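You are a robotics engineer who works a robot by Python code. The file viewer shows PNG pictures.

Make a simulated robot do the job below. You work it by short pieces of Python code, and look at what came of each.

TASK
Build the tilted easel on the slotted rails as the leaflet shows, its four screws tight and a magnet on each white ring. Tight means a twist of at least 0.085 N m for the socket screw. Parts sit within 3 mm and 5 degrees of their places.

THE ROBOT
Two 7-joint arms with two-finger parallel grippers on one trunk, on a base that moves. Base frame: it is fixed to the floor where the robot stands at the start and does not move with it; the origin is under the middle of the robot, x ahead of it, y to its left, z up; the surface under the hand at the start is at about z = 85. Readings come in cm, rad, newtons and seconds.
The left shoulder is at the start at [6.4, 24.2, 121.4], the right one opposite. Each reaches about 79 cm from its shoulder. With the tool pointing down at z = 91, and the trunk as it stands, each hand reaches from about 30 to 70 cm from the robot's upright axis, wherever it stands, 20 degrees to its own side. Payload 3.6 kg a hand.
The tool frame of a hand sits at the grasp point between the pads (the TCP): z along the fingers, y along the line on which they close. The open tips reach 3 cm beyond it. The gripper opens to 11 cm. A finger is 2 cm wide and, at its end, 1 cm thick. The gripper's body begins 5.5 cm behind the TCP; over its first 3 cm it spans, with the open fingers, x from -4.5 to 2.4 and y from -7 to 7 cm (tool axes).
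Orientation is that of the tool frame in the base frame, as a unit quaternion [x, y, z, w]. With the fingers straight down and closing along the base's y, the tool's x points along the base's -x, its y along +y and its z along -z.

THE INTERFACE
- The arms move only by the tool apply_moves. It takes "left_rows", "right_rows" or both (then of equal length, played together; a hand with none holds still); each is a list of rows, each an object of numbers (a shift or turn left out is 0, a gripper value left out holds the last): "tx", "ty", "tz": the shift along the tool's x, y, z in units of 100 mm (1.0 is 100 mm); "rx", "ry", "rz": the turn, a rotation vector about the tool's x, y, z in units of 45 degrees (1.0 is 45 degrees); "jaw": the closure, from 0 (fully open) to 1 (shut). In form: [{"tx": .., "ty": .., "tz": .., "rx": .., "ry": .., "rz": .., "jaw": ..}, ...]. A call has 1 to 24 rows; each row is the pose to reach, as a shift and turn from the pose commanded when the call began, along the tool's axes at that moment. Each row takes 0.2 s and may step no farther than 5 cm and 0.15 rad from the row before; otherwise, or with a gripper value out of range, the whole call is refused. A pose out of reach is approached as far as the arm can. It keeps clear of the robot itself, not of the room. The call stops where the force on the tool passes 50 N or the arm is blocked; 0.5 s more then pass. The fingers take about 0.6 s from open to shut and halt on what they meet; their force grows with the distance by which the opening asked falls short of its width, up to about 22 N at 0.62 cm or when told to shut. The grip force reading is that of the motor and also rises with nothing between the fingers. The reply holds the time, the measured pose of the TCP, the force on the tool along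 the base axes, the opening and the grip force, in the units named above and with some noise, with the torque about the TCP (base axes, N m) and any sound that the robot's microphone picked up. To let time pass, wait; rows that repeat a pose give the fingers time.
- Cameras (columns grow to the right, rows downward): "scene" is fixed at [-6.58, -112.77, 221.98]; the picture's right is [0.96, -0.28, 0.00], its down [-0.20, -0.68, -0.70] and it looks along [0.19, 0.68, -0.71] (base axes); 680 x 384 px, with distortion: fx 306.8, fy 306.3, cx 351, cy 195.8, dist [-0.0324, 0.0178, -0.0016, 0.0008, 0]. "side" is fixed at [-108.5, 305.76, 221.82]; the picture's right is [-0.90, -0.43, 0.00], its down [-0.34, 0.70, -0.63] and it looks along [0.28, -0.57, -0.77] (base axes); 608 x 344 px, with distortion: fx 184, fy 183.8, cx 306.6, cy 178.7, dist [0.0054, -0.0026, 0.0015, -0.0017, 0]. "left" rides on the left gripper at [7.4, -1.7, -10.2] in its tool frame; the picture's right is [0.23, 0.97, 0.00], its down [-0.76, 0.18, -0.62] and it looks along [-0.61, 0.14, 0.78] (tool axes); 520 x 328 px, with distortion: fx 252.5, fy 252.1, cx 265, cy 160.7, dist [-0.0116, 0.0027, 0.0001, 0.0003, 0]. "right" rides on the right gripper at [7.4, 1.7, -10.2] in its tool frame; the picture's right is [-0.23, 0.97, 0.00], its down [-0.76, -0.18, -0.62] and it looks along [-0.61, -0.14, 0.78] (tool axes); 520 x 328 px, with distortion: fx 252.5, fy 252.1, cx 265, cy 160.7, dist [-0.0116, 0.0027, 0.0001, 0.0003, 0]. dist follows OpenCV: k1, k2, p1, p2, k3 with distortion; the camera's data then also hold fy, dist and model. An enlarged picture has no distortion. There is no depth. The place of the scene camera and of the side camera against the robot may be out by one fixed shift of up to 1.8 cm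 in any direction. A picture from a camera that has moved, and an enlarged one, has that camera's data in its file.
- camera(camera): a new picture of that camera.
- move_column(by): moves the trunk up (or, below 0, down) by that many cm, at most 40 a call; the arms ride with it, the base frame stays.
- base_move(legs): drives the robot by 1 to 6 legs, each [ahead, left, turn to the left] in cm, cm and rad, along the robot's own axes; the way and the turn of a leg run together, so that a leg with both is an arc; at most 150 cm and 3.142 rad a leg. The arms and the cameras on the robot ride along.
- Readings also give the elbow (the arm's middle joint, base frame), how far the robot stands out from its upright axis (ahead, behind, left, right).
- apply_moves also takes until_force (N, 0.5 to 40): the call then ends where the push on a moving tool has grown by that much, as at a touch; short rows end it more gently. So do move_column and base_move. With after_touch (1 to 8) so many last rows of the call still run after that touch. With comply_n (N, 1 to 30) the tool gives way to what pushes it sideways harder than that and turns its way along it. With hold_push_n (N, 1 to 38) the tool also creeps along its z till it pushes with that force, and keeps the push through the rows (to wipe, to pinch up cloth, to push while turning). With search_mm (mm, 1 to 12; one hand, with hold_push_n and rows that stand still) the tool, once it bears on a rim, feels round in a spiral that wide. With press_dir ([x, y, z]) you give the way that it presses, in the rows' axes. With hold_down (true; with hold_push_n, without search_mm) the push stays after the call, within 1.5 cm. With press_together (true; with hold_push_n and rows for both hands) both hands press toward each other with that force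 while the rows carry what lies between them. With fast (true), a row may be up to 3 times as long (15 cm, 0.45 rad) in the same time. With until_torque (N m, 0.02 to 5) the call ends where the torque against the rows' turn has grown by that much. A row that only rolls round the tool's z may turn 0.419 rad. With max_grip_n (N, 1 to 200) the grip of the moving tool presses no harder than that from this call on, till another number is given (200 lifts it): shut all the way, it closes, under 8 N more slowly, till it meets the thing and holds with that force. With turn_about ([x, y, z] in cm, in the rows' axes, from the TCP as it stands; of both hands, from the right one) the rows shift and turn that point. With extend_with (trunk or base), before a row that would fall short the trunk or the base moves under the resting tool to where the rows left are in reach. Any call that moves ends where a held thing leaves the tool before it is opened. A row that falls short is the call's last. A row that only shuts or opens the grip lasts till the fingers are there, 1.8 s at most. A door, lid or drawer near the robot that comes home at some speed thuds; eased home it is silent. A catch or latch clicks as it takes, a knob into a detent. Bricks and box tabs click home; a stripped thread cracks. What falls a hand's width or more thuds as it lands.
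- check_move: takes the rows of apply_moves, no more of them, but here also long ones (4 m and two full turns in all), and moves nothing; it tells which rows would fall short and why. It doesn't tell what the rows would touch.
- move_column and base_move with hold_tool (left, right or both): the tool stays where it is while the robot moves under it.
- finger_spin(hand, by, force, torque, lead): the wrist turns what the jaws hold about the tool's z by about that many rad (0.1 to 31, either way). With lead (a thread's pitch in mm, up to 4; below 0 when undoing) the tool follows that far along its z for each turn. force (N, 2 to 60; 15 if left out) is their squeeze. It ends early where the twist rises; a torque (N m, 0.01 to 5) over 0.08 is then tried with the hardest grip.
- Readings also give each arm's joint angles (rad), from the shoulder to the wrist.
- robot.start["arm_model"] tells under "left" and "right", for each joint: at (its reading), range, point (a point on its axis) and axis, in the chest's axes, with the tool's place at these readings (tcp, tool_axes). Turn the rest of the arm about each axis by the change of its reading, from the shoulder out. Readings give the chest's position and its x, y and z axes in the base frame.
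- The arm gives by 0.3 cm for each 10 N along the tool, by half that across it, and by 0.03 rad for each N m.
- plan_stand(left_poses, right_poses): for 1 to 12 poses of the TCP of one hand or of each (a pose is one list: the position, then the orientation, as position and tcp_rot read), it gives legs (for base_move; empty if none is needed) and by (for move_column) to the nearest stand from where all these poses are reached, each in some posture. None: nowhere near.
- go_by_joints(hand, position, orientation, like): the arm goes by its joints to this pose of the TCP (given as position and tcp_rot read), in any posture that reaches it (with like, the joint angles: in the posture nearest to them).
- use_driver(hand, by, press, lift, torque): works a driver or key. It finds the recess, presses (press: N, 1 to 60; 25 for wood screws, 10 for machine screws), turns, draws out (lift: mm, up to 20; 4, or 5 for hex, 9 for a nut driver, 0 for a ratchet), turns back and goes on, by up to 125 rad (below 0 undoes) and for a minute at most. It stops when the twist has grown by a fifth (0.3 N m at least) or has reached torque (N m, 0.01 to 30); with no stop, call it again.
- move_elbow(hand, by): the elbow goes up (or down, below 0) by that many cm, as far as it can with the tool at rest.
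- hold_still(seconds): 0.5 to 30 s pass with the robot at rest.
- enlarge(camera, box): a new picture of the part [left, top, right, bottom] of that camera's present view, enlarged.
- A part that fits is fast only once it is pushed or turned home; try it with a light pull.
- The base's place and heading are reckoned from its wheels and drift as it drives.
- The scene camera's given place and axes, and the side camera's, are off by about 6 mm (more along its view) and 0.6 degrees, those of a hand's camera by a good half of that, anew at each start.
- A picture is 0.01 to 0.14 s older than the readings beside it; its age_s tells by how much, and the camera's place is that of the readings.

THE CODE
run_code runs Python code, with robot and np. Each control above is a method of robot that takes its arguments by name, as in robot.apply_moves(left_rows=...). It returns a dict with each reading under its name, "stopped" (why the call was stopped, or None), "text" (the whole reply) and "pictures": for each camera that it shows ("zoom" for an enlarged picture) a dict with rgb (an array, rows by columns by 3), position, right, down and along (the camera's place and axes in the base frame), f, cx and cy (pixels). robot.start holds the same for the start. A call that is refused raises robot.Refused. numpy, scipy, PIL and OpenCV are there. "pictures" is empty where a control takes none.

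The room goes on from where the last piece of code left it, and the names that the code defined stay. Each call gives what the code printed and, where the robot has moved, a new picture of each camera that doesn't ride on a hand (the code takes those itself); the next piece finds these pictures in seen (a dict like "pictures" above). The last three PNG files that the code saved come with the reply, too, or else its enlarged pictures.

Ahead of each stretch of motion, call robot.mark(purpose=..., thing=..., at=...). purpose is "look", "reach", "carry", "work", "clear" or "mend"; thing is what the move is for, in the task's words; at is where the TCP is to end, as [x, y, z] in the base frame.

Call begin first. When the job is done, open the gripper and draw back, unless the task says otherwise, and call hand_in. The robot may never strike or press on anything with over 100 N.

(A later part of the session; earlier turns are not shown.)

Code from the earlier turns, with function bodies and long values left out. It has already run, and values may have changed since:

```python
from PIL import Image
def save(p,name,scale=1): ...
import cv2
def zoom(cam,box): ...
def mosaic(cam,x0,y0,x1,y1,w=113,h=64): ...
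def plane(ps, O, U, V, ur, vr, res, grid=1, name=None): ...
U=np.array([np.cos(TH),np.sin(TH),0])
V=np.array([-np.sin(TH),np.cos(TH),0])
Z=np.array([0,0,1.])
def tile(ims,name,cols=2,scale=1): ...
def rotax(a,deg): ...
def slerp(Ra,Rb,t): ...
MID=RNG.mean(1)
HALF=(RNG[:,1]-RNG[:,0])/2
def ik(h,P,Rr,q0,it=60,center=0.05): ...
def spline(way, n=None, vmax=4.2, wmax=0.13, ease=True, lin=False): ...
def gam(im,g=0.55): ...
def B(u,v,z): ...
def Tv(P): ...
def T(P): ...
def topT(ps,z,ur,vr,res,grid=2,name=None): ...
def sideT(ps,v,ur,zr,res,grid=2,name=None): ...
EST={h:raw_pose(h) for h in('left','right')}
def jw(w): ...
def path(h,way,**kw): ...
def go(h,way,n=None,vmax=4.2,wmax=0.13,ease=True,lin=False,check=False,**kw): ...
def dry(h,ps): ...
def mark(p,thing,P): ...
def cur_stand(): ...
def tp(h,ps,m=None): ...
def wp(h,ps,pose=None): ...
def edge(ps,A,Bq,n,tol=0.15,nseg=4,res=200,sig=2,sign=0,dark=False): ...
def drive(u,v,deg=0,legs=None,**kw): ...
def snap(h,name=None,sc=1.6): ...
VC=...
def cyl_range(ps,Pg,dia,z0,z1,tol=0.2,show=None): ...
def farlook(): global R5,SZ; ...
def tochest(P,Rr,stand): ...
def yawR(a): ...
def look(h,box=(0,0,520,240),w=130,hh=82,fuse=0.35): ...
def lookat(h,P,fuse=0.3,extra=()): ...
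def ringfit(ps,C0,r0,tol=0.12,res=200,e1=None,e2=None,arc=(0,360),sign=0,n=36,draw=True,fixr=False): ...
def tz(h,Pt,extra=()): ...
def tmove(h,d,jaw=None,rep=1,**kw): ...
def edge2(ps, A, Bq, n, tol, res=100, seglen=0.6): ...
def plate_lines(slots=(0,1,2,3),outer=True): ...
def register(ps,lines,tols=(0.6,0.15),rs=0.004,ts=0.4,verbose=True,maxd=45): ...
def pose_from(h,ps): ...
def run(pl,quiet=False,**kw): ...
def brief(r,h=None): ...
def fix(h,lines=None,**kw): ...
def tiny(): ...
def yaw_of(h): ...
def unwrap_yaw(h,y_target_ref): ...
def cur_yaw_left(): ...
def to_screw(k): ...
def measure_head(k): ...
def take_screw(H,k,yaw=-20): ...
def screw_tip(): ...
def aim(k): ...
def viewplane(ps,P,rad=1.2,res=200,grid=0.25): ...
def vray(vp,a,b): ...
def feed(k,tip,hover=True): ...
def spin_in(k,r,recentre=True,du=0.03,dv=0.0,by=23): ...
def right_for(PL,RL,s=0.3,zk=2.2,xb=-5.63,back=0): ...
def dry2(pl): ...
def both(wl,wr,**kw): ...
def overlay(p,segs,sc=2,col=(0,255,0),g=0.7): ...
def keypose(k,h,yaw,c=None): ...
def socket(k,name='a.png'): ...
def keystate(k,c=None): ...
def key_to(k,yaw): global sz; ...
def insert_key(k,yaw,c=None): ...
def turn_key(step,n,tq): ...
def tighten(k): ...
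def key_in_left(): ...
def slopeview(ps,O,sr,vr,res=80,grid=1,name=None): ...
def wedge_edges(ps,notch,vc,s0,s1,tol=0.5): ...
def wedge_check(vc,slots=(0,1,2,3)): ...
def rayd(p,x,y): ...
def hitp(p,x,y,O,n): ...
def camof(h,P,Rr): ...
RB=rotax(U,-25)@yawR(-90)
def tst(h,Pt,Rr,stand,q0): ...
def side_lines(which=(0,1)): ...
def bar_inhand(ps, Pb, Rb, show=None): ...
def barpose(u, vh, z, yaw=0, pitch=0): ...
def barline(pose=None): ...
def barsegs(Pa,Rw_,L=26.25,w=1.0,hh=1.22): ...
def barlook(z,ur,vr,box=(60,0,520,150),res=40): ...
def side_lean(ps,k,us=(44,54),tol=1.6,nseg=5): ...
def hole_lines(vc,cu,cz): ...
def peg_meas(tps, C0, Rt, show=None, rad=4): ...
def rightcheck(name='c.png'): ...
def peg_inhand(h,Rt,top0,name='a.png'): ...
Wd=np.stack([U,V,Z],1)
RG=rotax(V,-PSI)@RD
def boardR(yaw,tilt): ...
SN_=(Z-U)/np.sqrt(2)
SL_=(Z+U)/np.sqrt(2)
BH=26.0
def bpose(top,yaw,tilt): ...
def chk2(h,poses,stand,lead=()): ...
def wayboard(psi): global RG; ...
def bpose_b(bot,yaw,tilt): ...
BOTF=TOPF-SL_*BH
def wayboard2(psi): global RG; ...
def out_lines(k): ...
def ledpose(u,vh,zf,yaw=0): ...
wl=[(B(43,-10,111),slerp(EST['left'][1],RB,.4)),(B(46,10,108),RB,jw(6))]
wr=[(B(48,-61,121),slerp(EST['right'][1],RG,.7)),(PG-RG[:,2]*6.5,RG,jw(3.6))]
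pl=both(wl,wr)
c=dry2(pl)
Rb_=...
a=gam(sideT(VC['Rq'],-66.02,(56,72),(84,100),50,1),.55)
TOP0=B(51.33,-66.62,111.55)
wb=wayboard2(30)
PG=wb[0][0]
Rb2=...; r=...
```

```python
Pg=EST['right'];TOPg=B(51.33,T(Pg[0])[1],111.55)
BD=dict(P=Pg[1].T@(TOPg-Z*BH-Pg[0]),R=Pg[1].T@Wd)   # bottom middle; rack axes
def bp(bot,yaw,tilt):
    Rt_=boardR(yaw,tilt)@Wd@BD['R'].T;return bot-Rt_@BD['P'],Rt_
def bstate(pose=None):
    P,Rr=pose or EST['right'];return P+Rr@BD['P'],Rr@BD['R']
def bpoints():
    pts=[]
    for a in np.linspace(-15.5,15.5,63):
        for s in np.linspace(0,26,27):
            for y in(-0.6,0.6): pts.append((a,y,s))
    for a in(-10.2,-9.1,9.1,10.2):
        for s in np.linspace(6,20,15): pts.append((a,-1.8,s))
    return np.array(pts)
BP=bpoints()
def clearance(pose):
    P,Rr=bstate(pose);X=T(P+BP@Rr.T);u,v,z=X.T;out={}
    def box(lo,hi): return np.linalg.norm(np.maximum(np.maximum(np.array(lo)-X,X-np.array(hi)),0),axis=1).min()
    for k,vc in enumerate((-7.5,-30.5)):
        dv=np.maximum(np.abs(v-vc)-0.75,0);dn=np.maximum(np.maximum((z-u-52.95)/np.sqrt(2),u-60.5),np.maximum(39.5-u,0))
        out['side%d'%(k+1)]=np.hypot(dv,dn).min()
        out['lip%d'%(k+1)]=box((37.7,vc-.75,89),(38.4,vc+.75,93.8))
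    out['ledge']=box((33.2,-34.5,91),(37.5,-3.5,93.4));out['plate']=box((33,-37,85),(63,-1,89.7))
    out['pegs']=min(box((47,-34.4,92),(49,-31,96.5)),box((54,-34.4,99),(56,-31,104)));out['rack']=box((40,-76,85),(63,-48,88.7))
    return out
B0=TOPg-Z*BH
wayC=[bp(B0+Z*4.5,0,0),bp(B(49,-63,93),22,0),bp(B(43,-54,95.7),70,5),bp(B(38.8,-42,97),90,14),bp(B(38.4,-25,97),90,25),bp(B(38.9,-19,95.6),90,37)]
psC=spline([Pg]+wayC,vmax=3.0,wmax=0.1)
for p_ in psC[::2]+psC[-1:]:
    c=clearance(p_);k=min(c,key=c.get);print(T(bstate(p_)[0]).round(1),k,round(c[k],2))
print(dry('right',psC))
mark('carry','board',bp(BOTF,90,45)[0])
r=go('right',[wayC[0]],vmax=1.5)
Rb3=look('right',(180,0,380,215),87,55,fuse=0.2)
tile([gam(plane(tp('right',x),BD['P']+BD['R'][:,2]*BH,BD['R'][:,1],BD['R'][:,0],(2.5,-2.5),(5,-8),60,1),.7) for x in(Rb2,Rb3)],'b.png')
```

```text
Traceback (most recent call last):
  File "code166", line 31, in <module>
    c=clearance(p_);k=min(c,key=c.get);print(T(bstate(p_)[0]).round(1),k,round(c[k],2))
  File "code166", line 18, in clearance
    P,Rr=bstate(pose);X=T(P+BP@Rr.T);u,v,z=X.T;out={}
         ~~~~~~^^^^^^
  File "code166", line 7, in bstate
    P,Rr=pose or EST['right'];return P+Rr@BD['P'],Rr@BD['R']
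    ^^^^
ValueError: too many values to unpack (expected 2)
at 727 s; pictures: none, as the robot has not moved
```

```python
def bstate(pose=None):
    P,Rr=(pose or EST['right'])[:2];return P+Rr@BD['P'],Rr@BD['R']
for p_ in psC[::2]+psC[-1:]:
    c=clearance(p_);k=min(c,key=c.get);print(T(bstate(p_)[0]).round(1),k,round(c[k],2))
print(dry('right',psC))
mark('carry','board',bp(BOTF,90,45)[0])
r=go('right',[wayC[0]],vmax=1.5)
Rb3=look('right',(180,0,380,215),87,55,fuse=0.2)
tile([gam(plane(tp('right',x),BD['P']+BD['R'][:,2]*BH,BD['R'][:,1],BD['R'][:,0],(2.5,-2.5),(5,-8),60,1),.7) for x in(Rb2,Rb3)],'b.png')
```

```text
[ 51.3 -66.5  87. ] rack 0.0
[ 50.8 -65.7  91.6] rack 2.88
[ 49.6 -64.   92.6] rack 3.89
[ 48.4 -62.   93.5] rack 4.75
[ 47.  -60.3  94.2] rack 5.46
[ 45.5 -58.5  94.8] rack 6.02
[ 44.1 -56.3  95.3] rack 6.54
[ 42.6 -52.9  95.8] pegs 3.57
[ 40.8 -47.9  96.4] side2 1.3
[ 38.9 -42.4  97. ] side2 3.08
[ 37.9 -36.5  97.2] lip2 3.25
[ 38.1 -30.7  97.1] lip2 3.14
[ 38.4 -25.2  97. ] lip2 3.0
[ 38.6 -20.8  96.2] lip2 2.17
[ 38.9 -19.   95.6] lip1 1.74
[ 38.9 -19.   95.6] lip1 1.74
every row is in reach
t=728.0 stopped=None
  right T[ 50.74 -66.61 114.73] z[ 0.499  0.001 -0.866] x[-0.866 -0.001 -0.499] F[  0.4   0.1 -10.3] M[0.02 0.01 0.01] w=1.17 g=22.1 q=[ 0.92  1.54 -1.06  2.02  1.51 -1.14  0.9 ]
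at 728 s; pictures: scene, side, b.png
```

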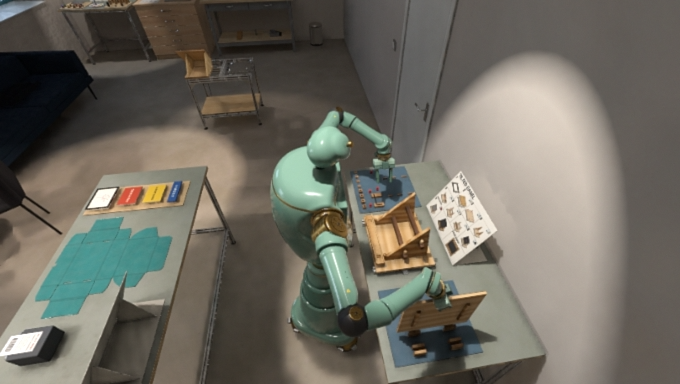

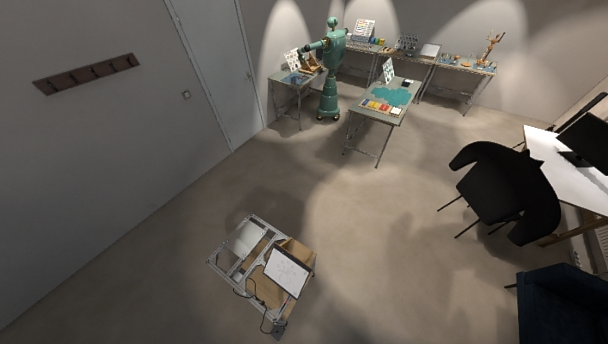

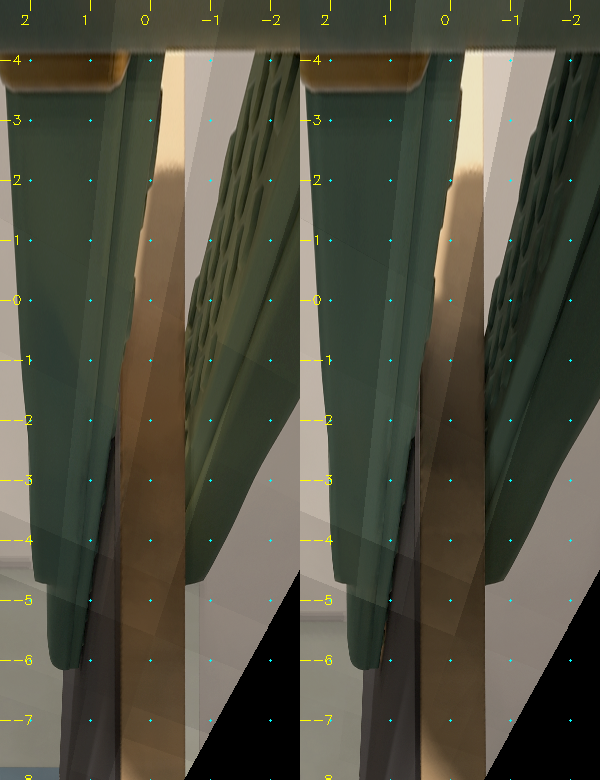

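```python
VX=B(39.55,-19,92.53)
def seat(t): t=np.radians(t);return VX+0.6*(Z*np.cos(t)-U*np.sin(t))
wayC=[bp(B(48.5,-63.5,93),22,0),bp(B(41.5,-55,95.8),70,4),bp(B(38.3,-43,96.8),90,10),bp(B(38.6,-26,96.5),90,17),bp(seat(20)+Z*1.7,90,20)]
psC=path('right',wayC,vmax=2.8,wmax=0.1)
print(min(min(clearance(p_).values()) for p_ in psC[1:-3]),clearance(psC[-1]))
c=dry('right',psC+[bp(seat(t)+Z*0,90,t) for t in(20,33,45)]);print(c)
if 'every row' in c:
    r=run({'right':psC})
    P,Rr=bstate();print('bottom',T(P).round(2),'up',Tv(Rr[:,2]).round(3),'across',Tv(Rr[:,0]).round(4))
    Lw=look('left',(100,0,420,215),87,55,fuse=0.3)
    snap('left','a.png');snap('right','c.png')
```

```text
1.9879087919206202 {'side1': np.float64(1.223294731452725), 'lip1': np.float64(1.258096677835972), 'side2': np.float64(1.223294731452725), 'lip2': np.float64(1.2580966778359677), 'ledge': np.float64(2.048848357569419), 'plate': np.float64(4.888603486476143), 'pegs': np.float64(5.434983059228499), 'rack': np.float64(14.728679653778308)}
right hand would fall short: row 24 (row 24: the arm is stretched; short by 0.7 cm and 0.017 rad; the last pose is in reach with the trunk moved by -5.0 cm; with extend_with the robot looks for a place from which the rows are in reach)
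at 728 s; pictures: scene, side
```

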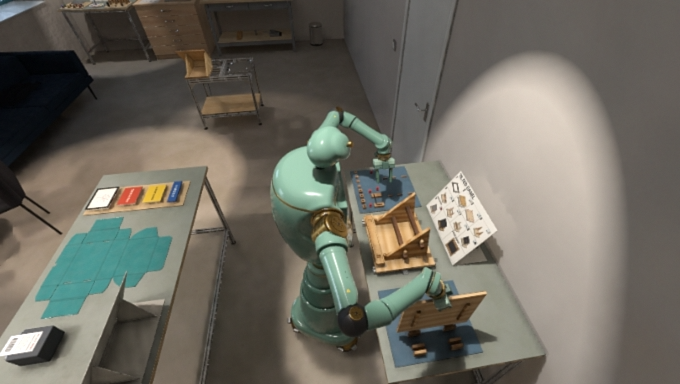

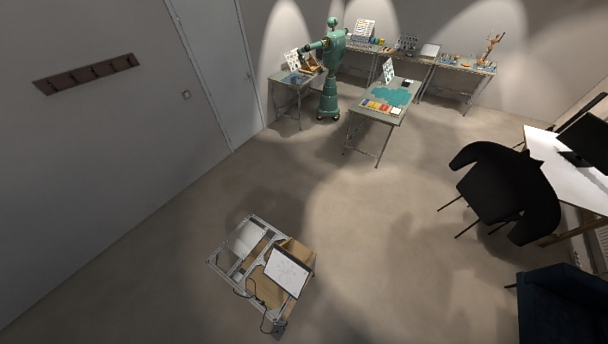

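```python
fin=bp(seat(45),90,45)
tail=[bp(seat(t),90,t) for t in(20,33,45)]+[(fin[0]+SL_*5.2-V*1.5,fin[1]),(fin[0]+SL_*5.2-V*3+SN_*6,rotax(V,-15)@fin[1])]
for st in[(8.5,-20,5,0),(8.5,-21,7,0),(9,-20,4,0),(9,-22,6,0)]:
    print(st,chk2('right',[psC[i] for i in range(4,len(psC),3)]+tail,st)[:220])
    s4=(*st[:3],cur_stand()[3]);q=np.array([1.1,0.4,-0.9,1.0,2.5,-2.1,0.3]);o=[]
    for p_ in tail:
        q,e=ik('right',*tochest(p_[0],p_[1],s4),q,60,0.2);o.append((round(float(np.min(HALF-np.abs(q-MID))),2),round(q[3],2),round(e,3)))
    print(o)
```

```text
(8.5, -20, 5, 0) every row is in reach
[(0.6, np.float64(1.91), np.float64(0.0)), (0.45, np.float64(1.51), np.float64(0.0)), (0.28, np.float64(1.03), np.float64(0.0)), (0.15, np.float64(0.81), np.float64(0.0)), (0.33, np.float64(1.45), np.float64(0.0))]
(8.5, -21, 7, 0) every row is in reach
[(0.58, np.float64(1.94), np.float64(0.0)), (0.46, np.float64(1.54), np.float64(0.0)), (0.29, np.float64(1.07), np.float64(0.0)), (0.16, np.float64(0.88), np.float64(0.0)), (0.34, np.float64(1.49), np.float64(0.0))]
(9, -20, 4, 0) every row is in reach
[(0.6, np.float64(1.92), np.float64(0.0)), (0.45, np.float64(1.51), np.float64(0.0)), (0.28, np.float64(1.03), np.float64(0.0)), (0.15, np.float64(0.82), np.float64(0.0)), (0.33, np.float64(1.46), np.float64(0.0))]
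(9, -22, 6, 0) every row is in reach
[(0.59, np.float64(1.92), np.float64(0.0)), (0.48, np.float64(1.52), np.float64(0.0)), (0.31, np.float64(1.05), np.float64(0.0)), (0.19, np.float64(0.86), np.float64(0.0)), (0.36, np.float64(1.48), np.float64(0.0))]
at 728 s; pictures: scene, side
```

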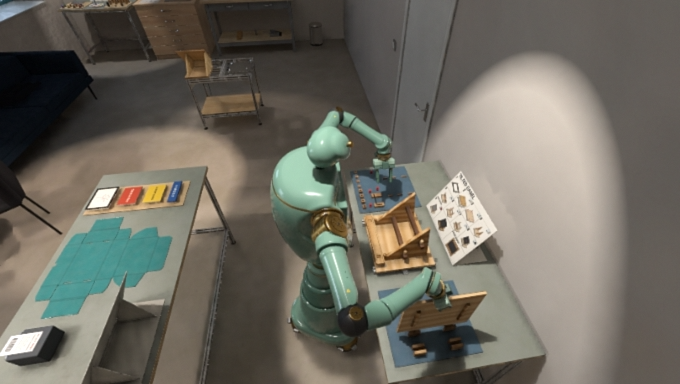

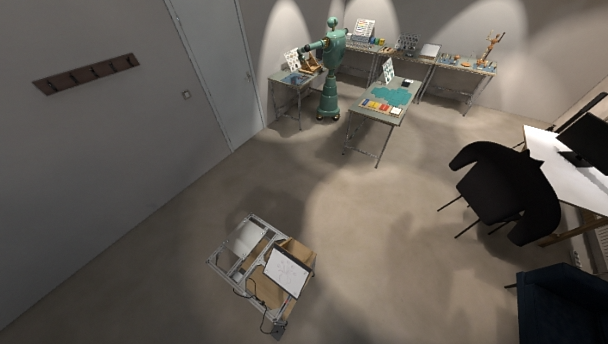

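```python
r=drive(8.5,-22,7)
P,Rr=bstate();print(T(P))
wayC=[bp(B(50,-60,93.3),28,0),bp(B(41.5,-55,95.8),70,4),bp(B(38.3,-43,96.8),90,10),bp(B(38.6,-26,96.5),90,17),bp(seat(20)+Z*1.7,90,20)]
psC=path('right',wayC,vmax=2.8,wmax=0.1)
mc=min(min(clearance(p_).values()) for p_ in psC[:-3]);print(mc)
c=dry('right',psC[::2]+tail);print(c)
if 'every row' in c and mc>1.2:
    r=run({'right':psC})
    P,Rr=bstate();print('bottom',T(P).round(2),'up',Tv(Rr[:,2]).round(3),'across',Tv(Rr[:,0]).round(4))
    Lw=look('left',(100,0,420,215),87,55,fuse=0.4)
    snap('left','a.png');snap('right','c.png')
```

```text
t=729.5 stopped=None
  left T[ 42.9   14.36 108.09] z[ 0.047 -0.42  -0.906] x[-0.109  0.9   -0.423] F[ 0.7 -0.2  0.3] M[0.03 0.01 0.02] w=5.95 g=0.0 q=[ 1.59  1.29 -1.93  1.9   2.18 -1.17 -0.81]
  right T[ 56.95 -60.9  114.74] z[ 0.493  0.063 -0.868] x[-0.862 -0.104 -0.497] F[ 0.   0.8 -9.7] M[0.04 0.08 0.01] w=1.17 g=22.1 q=[ 0.92  1.54 -1.06  2.02  1.51 -1.14  0.9 ]
stand [  8.77 -21.59   6.71  15.09]
[ 57.44662587 -60.57259802  90.00347469]
1.8014461920876386
every row is in reach
t=735.8 stopped=None
  right T[ 47.86 -19.82 118.18] z[-0.289  0.503 -0.815] x[-0.169 -0.864 -0.474] F[ -0.1   0.1 -11. ] M[-0.06 -0.38  0.01] w=1.18 g=22.3 q=[ 1.24  0.54 -1.2   1.82  2.23 -1.63  0.32]
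bottom [ 39.5  -19.13  94.85] up [ 0.337 -0.002  0.941] across [0.0021 1.     0.0013]
at 736 s; pictures: scene, side, a.png, c.png
```

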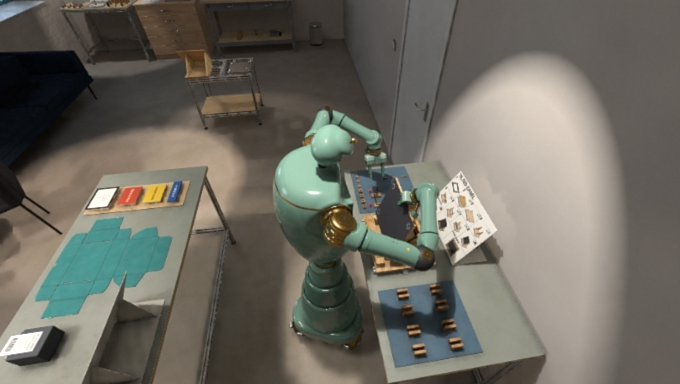

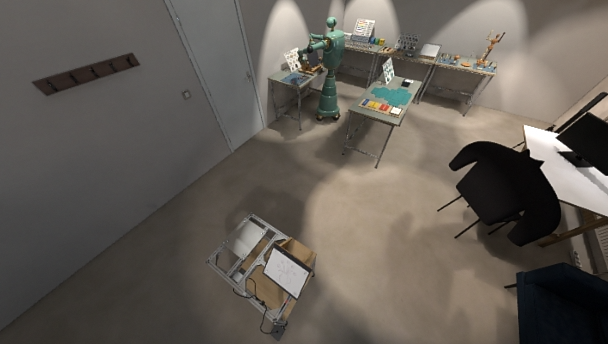

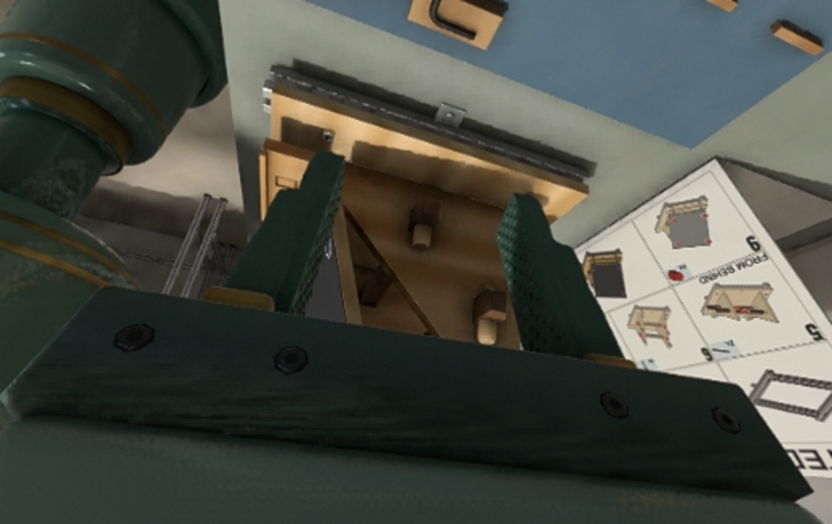

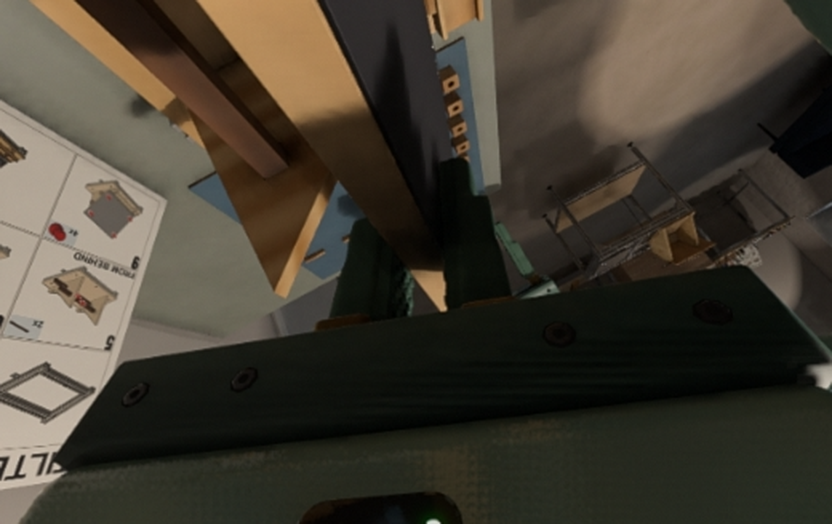

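```python
def bsegs(P,Rr):
    a,n,s=Rr.T;S=[]
    for y in(-0.6,0.6): S.append([P+a*x+n*y+s*z for x,z in[(-15.5,0),(15.5,0),(15.5,26),(-15.5,26),(-15.5,0)]])
    for x in(-12.95,12.95):
        for z in(3.5,22.5): S.append([P+a*(x+1.35*np.cos(t))+n*0.6+s*(z+1.35*np.sin(t)) for t in np.linspace(0,2*np.pi,24)])
    for x in(-10.65,10.65): S.append([P+a*x-n*0.6+s*z for z in(6,20)])
    return S
Ln=register(Lw,plate_lines(())+out_lines(0),tols=(0.4,0.12),maxd=60);VC['Ln']=Ln
P,Rr=bstate()
Image.fromarray(gam(sideT(Ln,-3.5,(32,52),(88,106),50,1),.6)).save('a.png')
sc=robot.camera(camera='scene')['pictures']['scene']
z_=zoom('scene',[345,170,458,280]);save(z_,'b.png',2.0)
Rv_=look('right',(220,0,400,130),87,55,fuse=0.2)
Image.fromarray(gam(topT(Rv_,93.35,(30,42),(-14,2),60,1),.6)).save('c.png');print(T(Ln[0]['position']),T(Rv_[0]['position']))
```

```text
reg n=99 inl=92 med=0.004 dt [-0.138 -0.199  0.043] dr [0.4  0.07 0.18] sd [0.043 0.032 0.059] [0.09 0.03 0.05]
[ 39.76605792  24.83958388 113.9259945 ] [ 48.01225729 -31.09241422 123.67682694]
at 736 s; pictures: a.png, b.png, c.png
```

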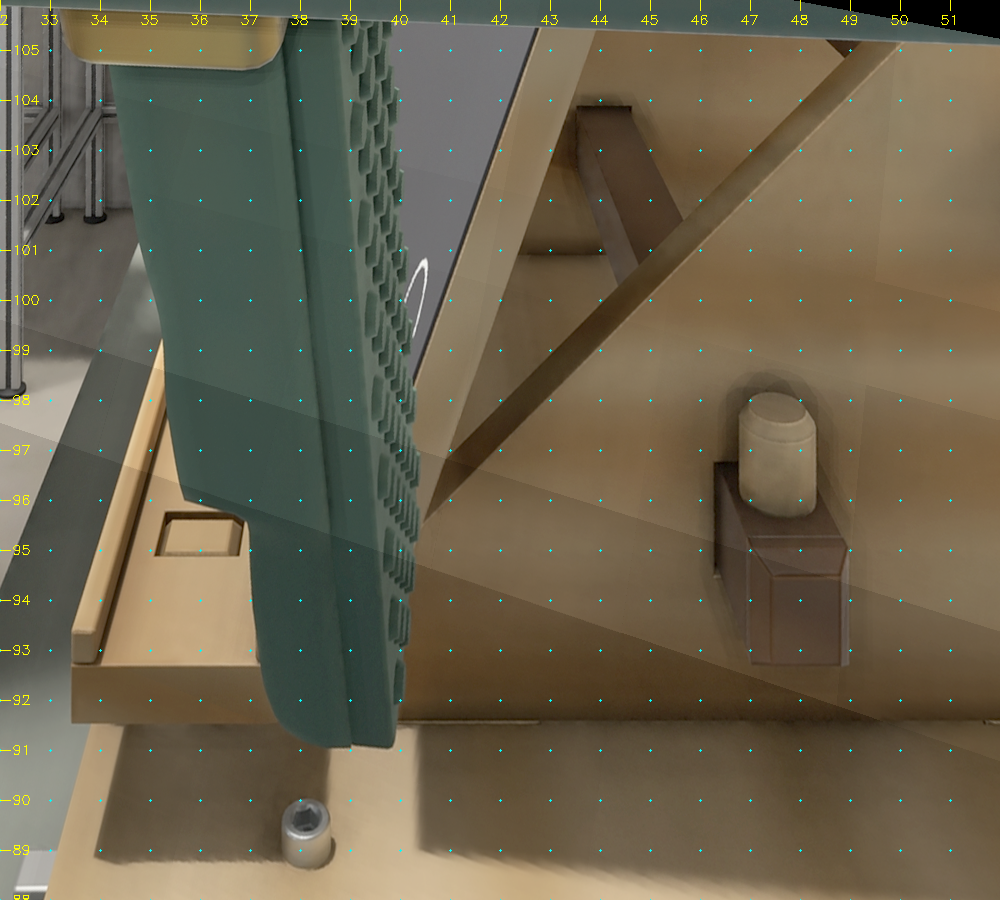

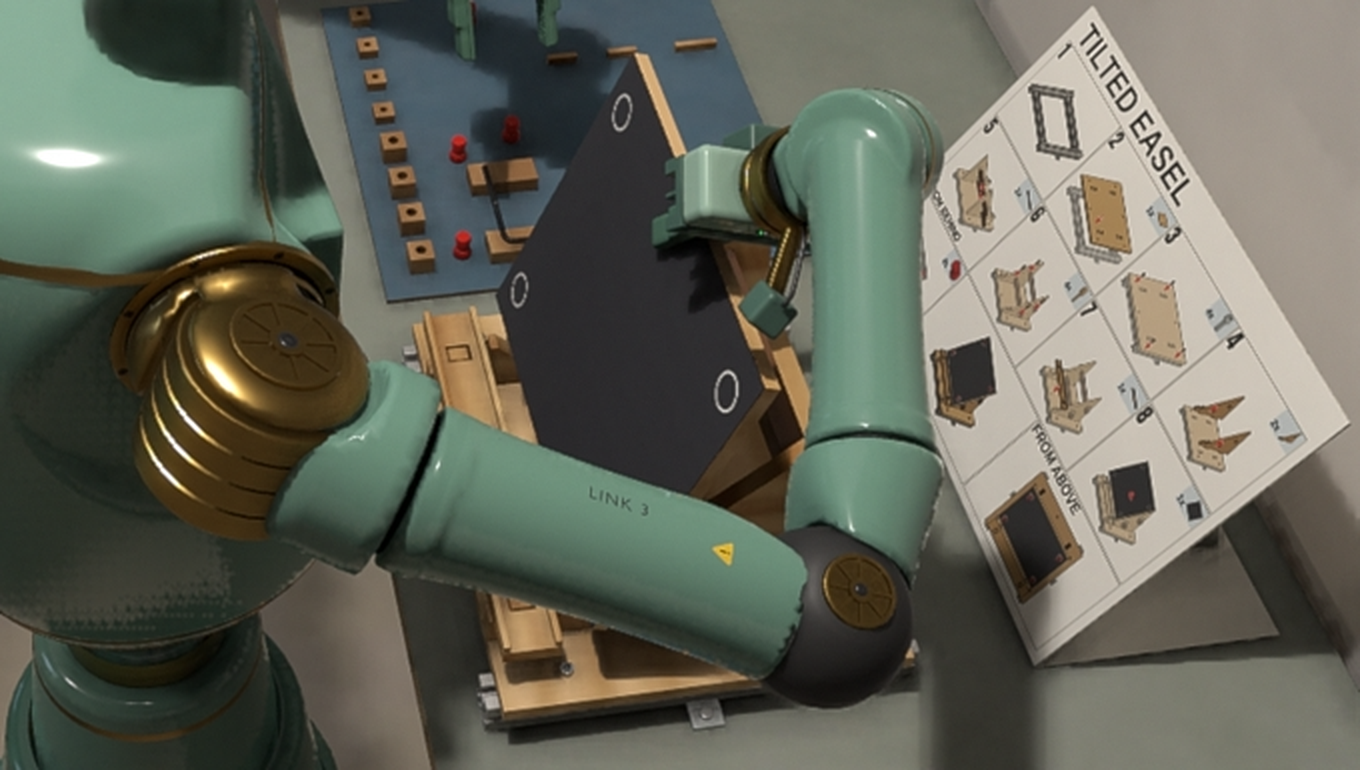

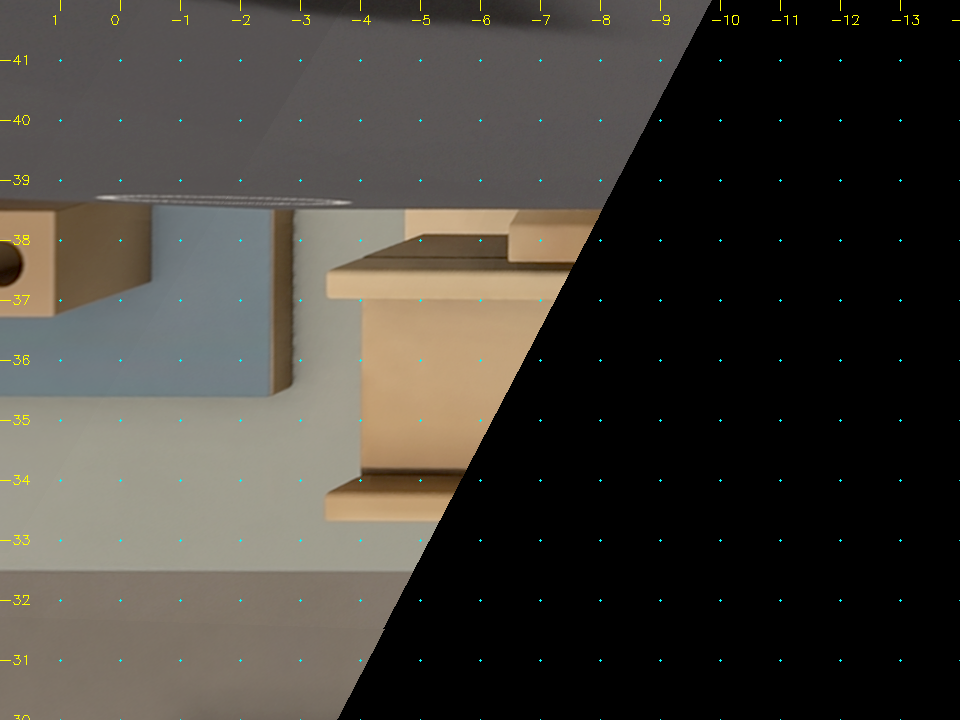

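```python
# register the right view on ledge + side 1 + upper bar
Rv2=look('right',(60,0,400,190),87,55,fuse=0)
ls=[(B(33.25,v,93.35),B(33.25,v+1.2,93.35),U) for v in(-5.0,)]+[(B(34.3,-3.5,92.75),B(36.6,-3.5,92.75),V)]
ls+=[(B(u,-8.25,u+52.95),B(u+2.5,-8.25,u+55.45),V) for u in(52,55)]+[(B(u,-6.75,u+52.95),B(u+2.5,-6.75,u+55.45),V) for u in(52,55)]
pr=snap('right');Image.fromarray(overlay(wp('right',[pr])[0],[[a,b] for a,b,n in ls]+bsegs(P,Rr),2)).save('c.png')
a,n,s=Rr.T;C=P+a*12.95+n*0.6+s*3.5
print(T(C))
def ringpts(ps_,C,rad=3.0,res=120):
    im,(o,Pc,e1,e2)=viewplane(ps_,C,rad,res,0);g=im.astype(float);w=g.min(2)
    ov=im.copy()
    for t in np.linspace(0,2*np.pi,60):
        X=C+1.26*(a*np.cos(t)+s*np.sin(t));d=X-o;nn=np.cross(e1,e2);X=o+d*((Pc-o)@nn)/(d@nn)
        cv2.circle(ov,(int(((X-Pc)@e1+rad)*res),int((rad-(X-Pc)@e2)*res)),1,(255,0,0),-1)
    return ov
tile([ringpts(Ln,C,2.2,150),ringpts(Rv2,C,2.2,150)],'a.png')
```

```text
[40.14247278 -6.18280961 98.3596911 ]
at 736 s; pictures: c.png, a.png
```

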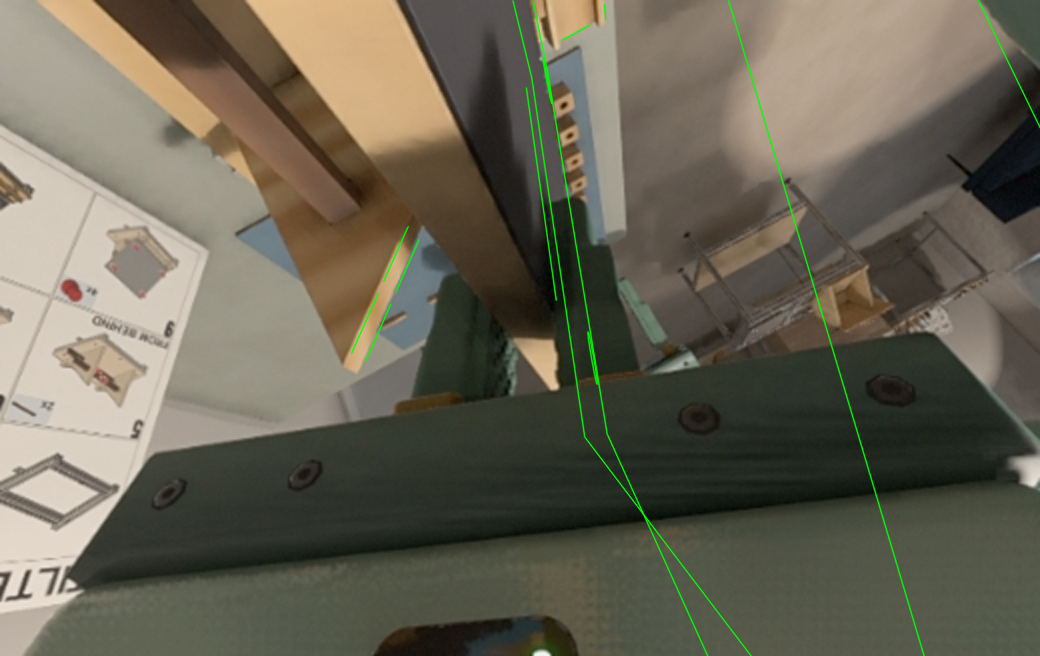

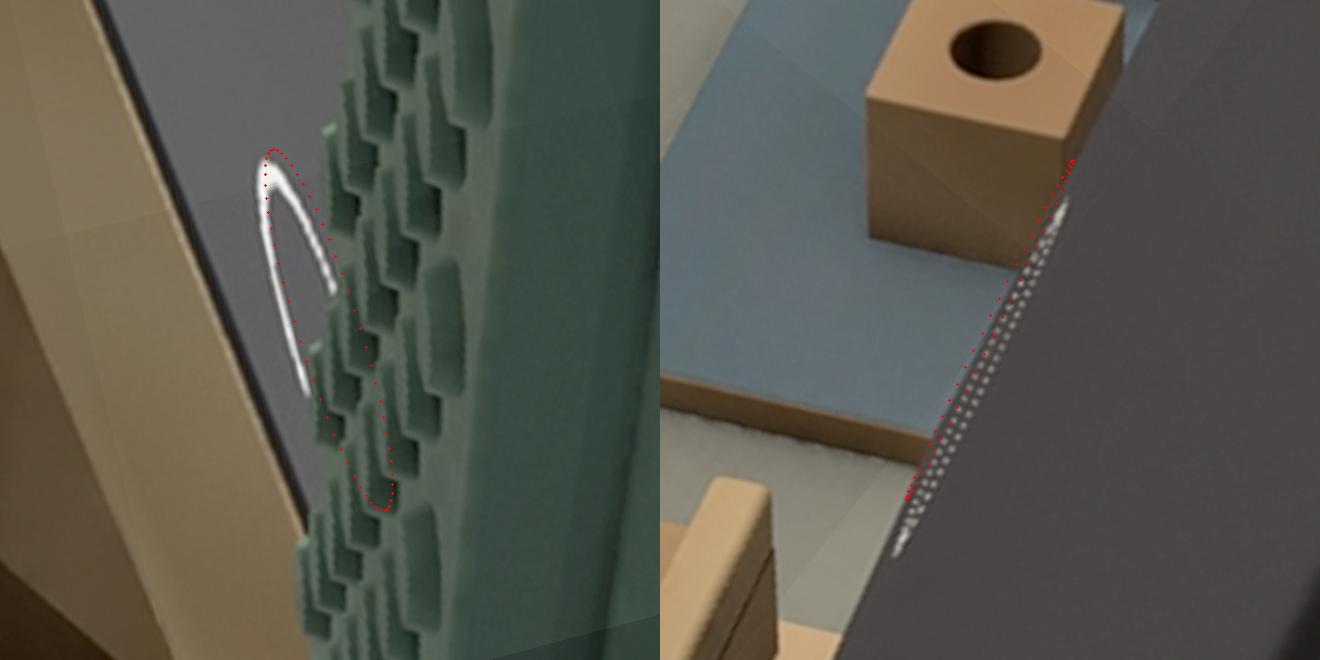

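```python
Tt=BD['P']+BD['R'][:,2]*BH;ax,ny,sz=BD['R'].T
for nm,x in(('rack',Rb2),('lifted',Rb3),('now',Rv2)):
    t=tp('right',x);pts,ds=edge(t,Tt-ny*0.58-ax*8,Tt-ny*0.58-ax*3.2,ny,0.2,4,res=150);pts,d2=edge(t,Tt-ny*0.58+ax*0.5,Tt-ny*0.58+ax*4,ny,0.2,3,res=150)
    pts,d3=edge(t,Tt+ny*0.5-ax*8,Tt+ny*0.5-ax*3.2,ny,0.15,4,res=150)
    print(nm,ds.round(3),d2.round(3),d3.round(3))
# scene camera: calibrate on known points, then fit the board to three rings
S5=mosaic('scene',365,175,440,275,113,64)
ims=[gam(plane(S5,P+a*x+n*0.6+s*z,a,s,(2.5,-2.5),(2.5,-2.5),60,0.5),.8) for x,z in[(12.95,22.5),(-12.95,22.5),(12.95,3.5)]]
ims+=[gam(topT(S5,92.78,(32.85,37.85),(-10,-5),60,0.5),.8),gam(topT(S5,89.63,(35.5,40.5),(-37,-32),60,0.5),.8),gam(topT(S5,92.78,(32.85,37.85),(-37,-32),60,0.5),.8)]
tile(ims,'a.png',3,1.3)
```

```text
rack [-0.002  0.001  0.002 -0.   ] [0.007 0.003 0.021] [-0.01  -0.013 -0.02   0.002]
lifted [-0.006  0.     0.004  0.005] [0.026 0.024 0.047] [-0.007 -0.007  0.103  0.006]
now [-0.025  0.007  0.017  0.008] [ 0.06  0.07 -0.2 ] [-0.016 -0.008 -0.014  0.089]
at 736 s; pictures: a.png
```

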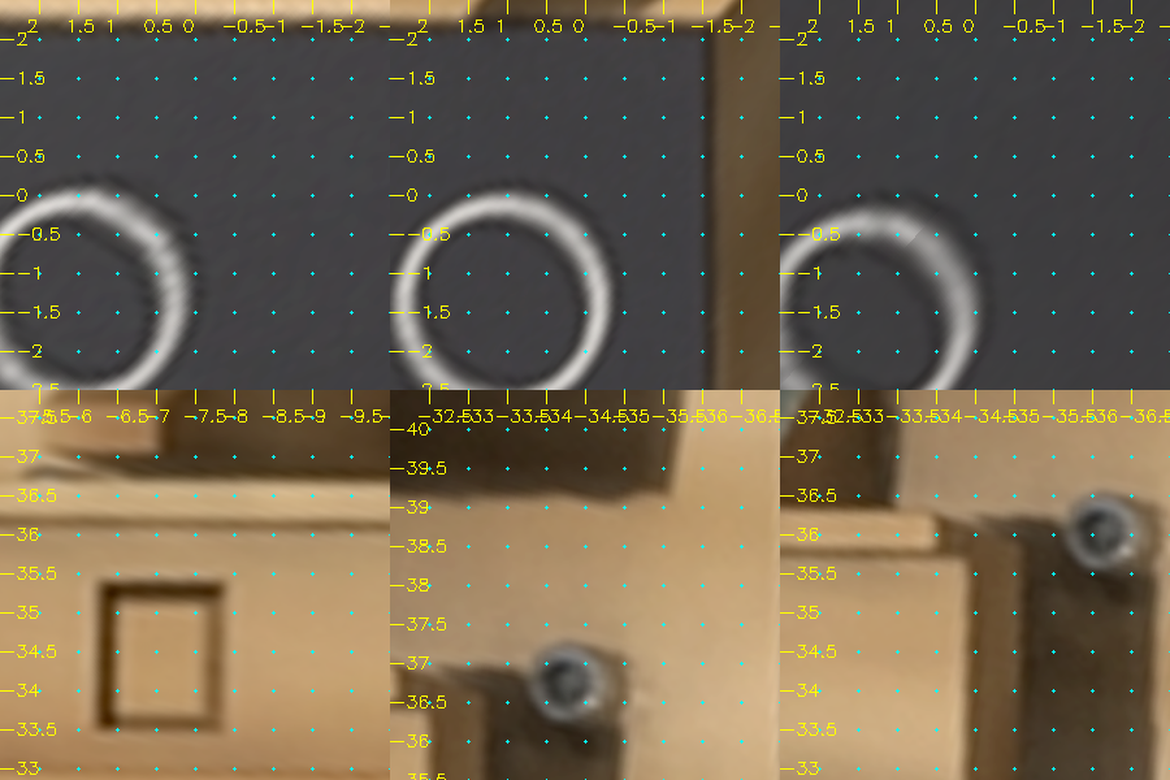

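```python
gp=BD['P']+ax*(-0.3)+sz*23.8;Q=rotax(ny,0.7)@rotax(ax,0.0)
BD=dict(P=gp+Q@(BD['P']-gp)-sz*0.12-ny*0.1,R=Q@BD['R'])
P,Rr=bstate();print('bottom',T(P).round(2),'across',Tv(Rr[:,0]).round(4))
r=go('right',[bp(seat(20)+Z*0.9,90,20),bp(seat(20)-Z*0.25,90,20)],vmax=0.3,lin=True,ease=False,until_force=4)
P,Rr=bstate();print('bottom',T(P).round(2),'up',Tv(Rr[:,2]).round(3),'across',Tv(Rr[:,0]).round(4),'seat',T(seat(20)))
Lw=wp('left',mosaic('left',160,80,300,200,87,55),pose_from('left',Ln))
a,n,s=Rr.T;C=P+a*12.95+n*0.6+s*3.5
Rv2=look('right',(230,0,320,110),87,55,fuse=0.2)
tile([ringpts(Lw,C,2.2,150),ringpts(Rv2,C,2.2,150)],'a.png')
z_=zoom('scene',[365,200,425,275]);save(z_,'b.png',2.0)
```

```text
bottom [ 39.57 -19.42  94.73] across [-0.0017  1.     -0.0098]
t=737.9 stopped=stopped in row 7 (right hand): the force on the tool changed by as much as was asked; the commanded pose now lies on the row's line, as far along as the tool got
  right T[ 47.92 -19.47 116.64] z[-0.297  0.511 -0.807] x[-0.179 -0.86  -0.479] F[ 1.1  0.4 -9.1] M[ 0.04 -0.54 -0.14] w=1.18 g=21.8 q=[ 1.2   0.53 -1.21  1.8   2.2  -1.61  0.3 ]
  stopped in row 7 (right hand): the force on the tool changed by as much as was asked; the commanded pose now lies on the row's line, as far along as the tool got
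bottom [ 39.36 -18.88  93.29] up [0.348 0.    0.937] across [ 0.0028  1.     -0.0014] seat [ 39.34478791 -19.          93.09381557]
at 738 s; pictures: scene, side, a.png, b.png
```

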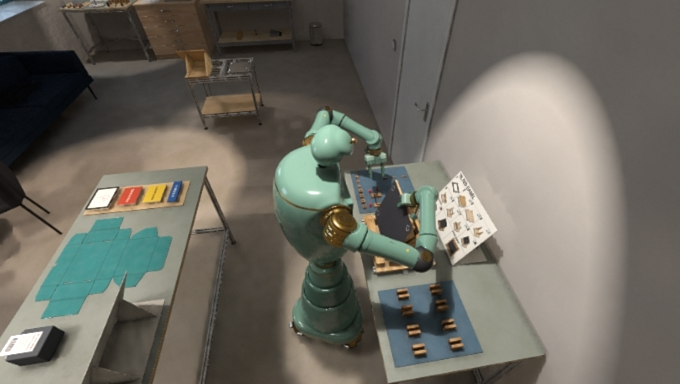

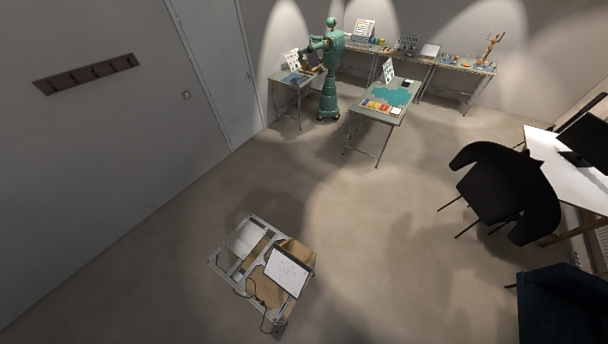

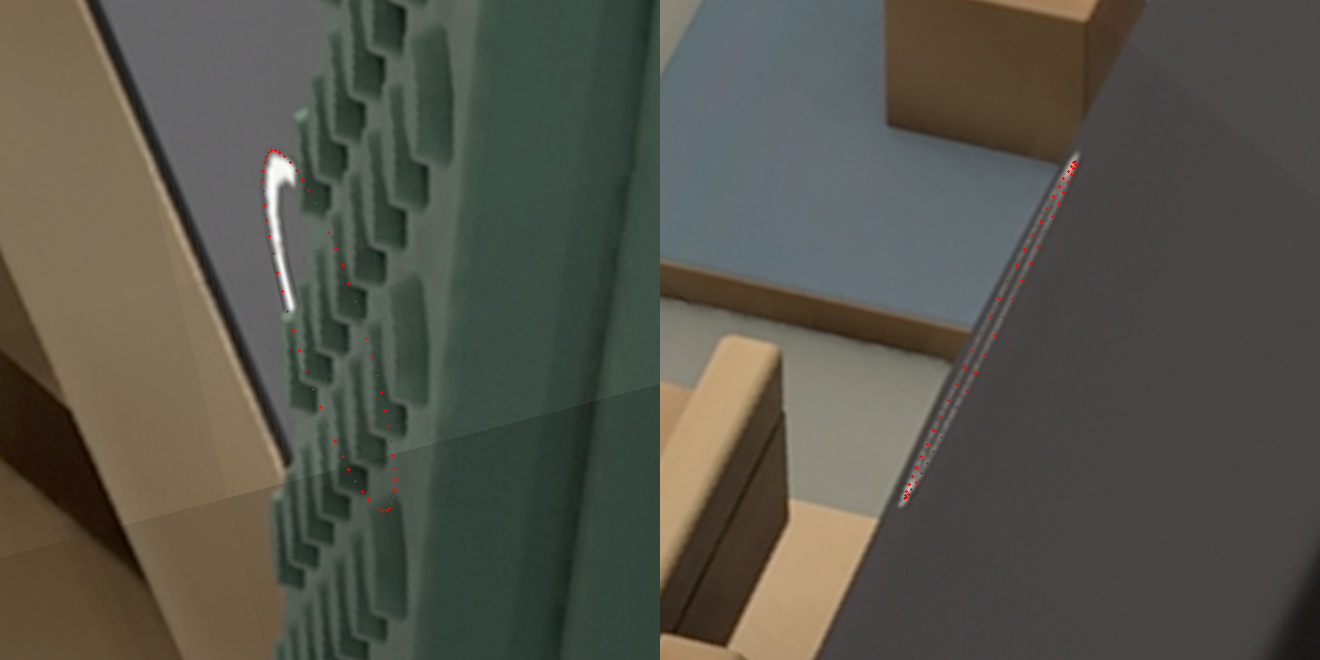

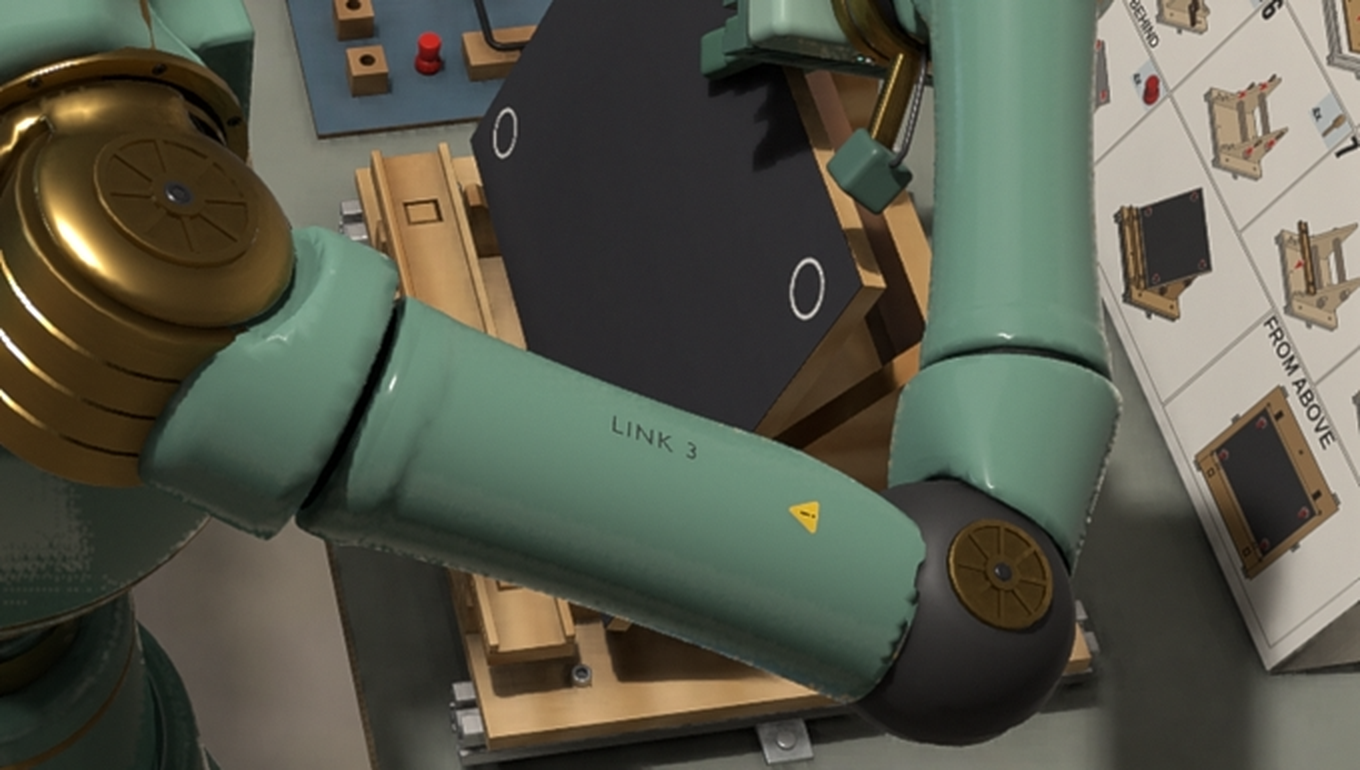

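```python
off=U*0.14+V*0.04-Z*0.02
r=go('right',[bp(seat(t)+off,90,t) for t in(21,25,30,35,40)],vmax=0.5,lin=True,ease=(False,True),until_force=10)
P,Rr=bstate();print('bottom',T(P).round(2),'up',Tv(Rr[:,2]).round(3),'across',Tv(Rr[:,0]).round(4),'seat',T(seat(40)))
Lw=wp('left',mosaic('left',160,80,340,215,87,55),pose_from('left',Ln))
a,n,s=Rr.T;C=P+a*12.95+n*0.6+s*3.5
Rv2=look('right',(230,0,320,110),87,55,fuse=0.2)
tile([ringpts(Lw,C,2.2,150),ringpts(Rv2,C,2.2,150)],'a.png')
Image.fromarray(gam(sideT(Lw,-3.5,(36,56),(90,106),50,1),.6)).save('b.png')
```

```text
t=742.5 stopped=stopped in row 19 (right hand): the force on the tool changed by as much as was asked; the commanded pose now lies on the row's line, as far along as the tool got
  right T[ 55.11 -19.63 112.24] z[-0.554  0.51  -0.658] x[-0.329 -0.86  -0.39 ] F[ 3.5  1.5 -4.2] M[-0.16 -0.39  0.03] w=1.18 g=21.6 q=[ 1.21  0.32 -1.24  1.1   2.61 -1.9   0.07]
  stopped in row 19 (right hand): the force on the tool changed by as much as was asked; the commanded pose now lies on the row's line, as far along as the tool got
bottom [ 39.15 -19.06  93.17] up [0.645 0.001 0.764] across [-0.0001  1.     -0.0017] seat [ 39.16432743 -19.          92.98962667]
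at 742 s; pictures: scene, side, a.png, b.png
```

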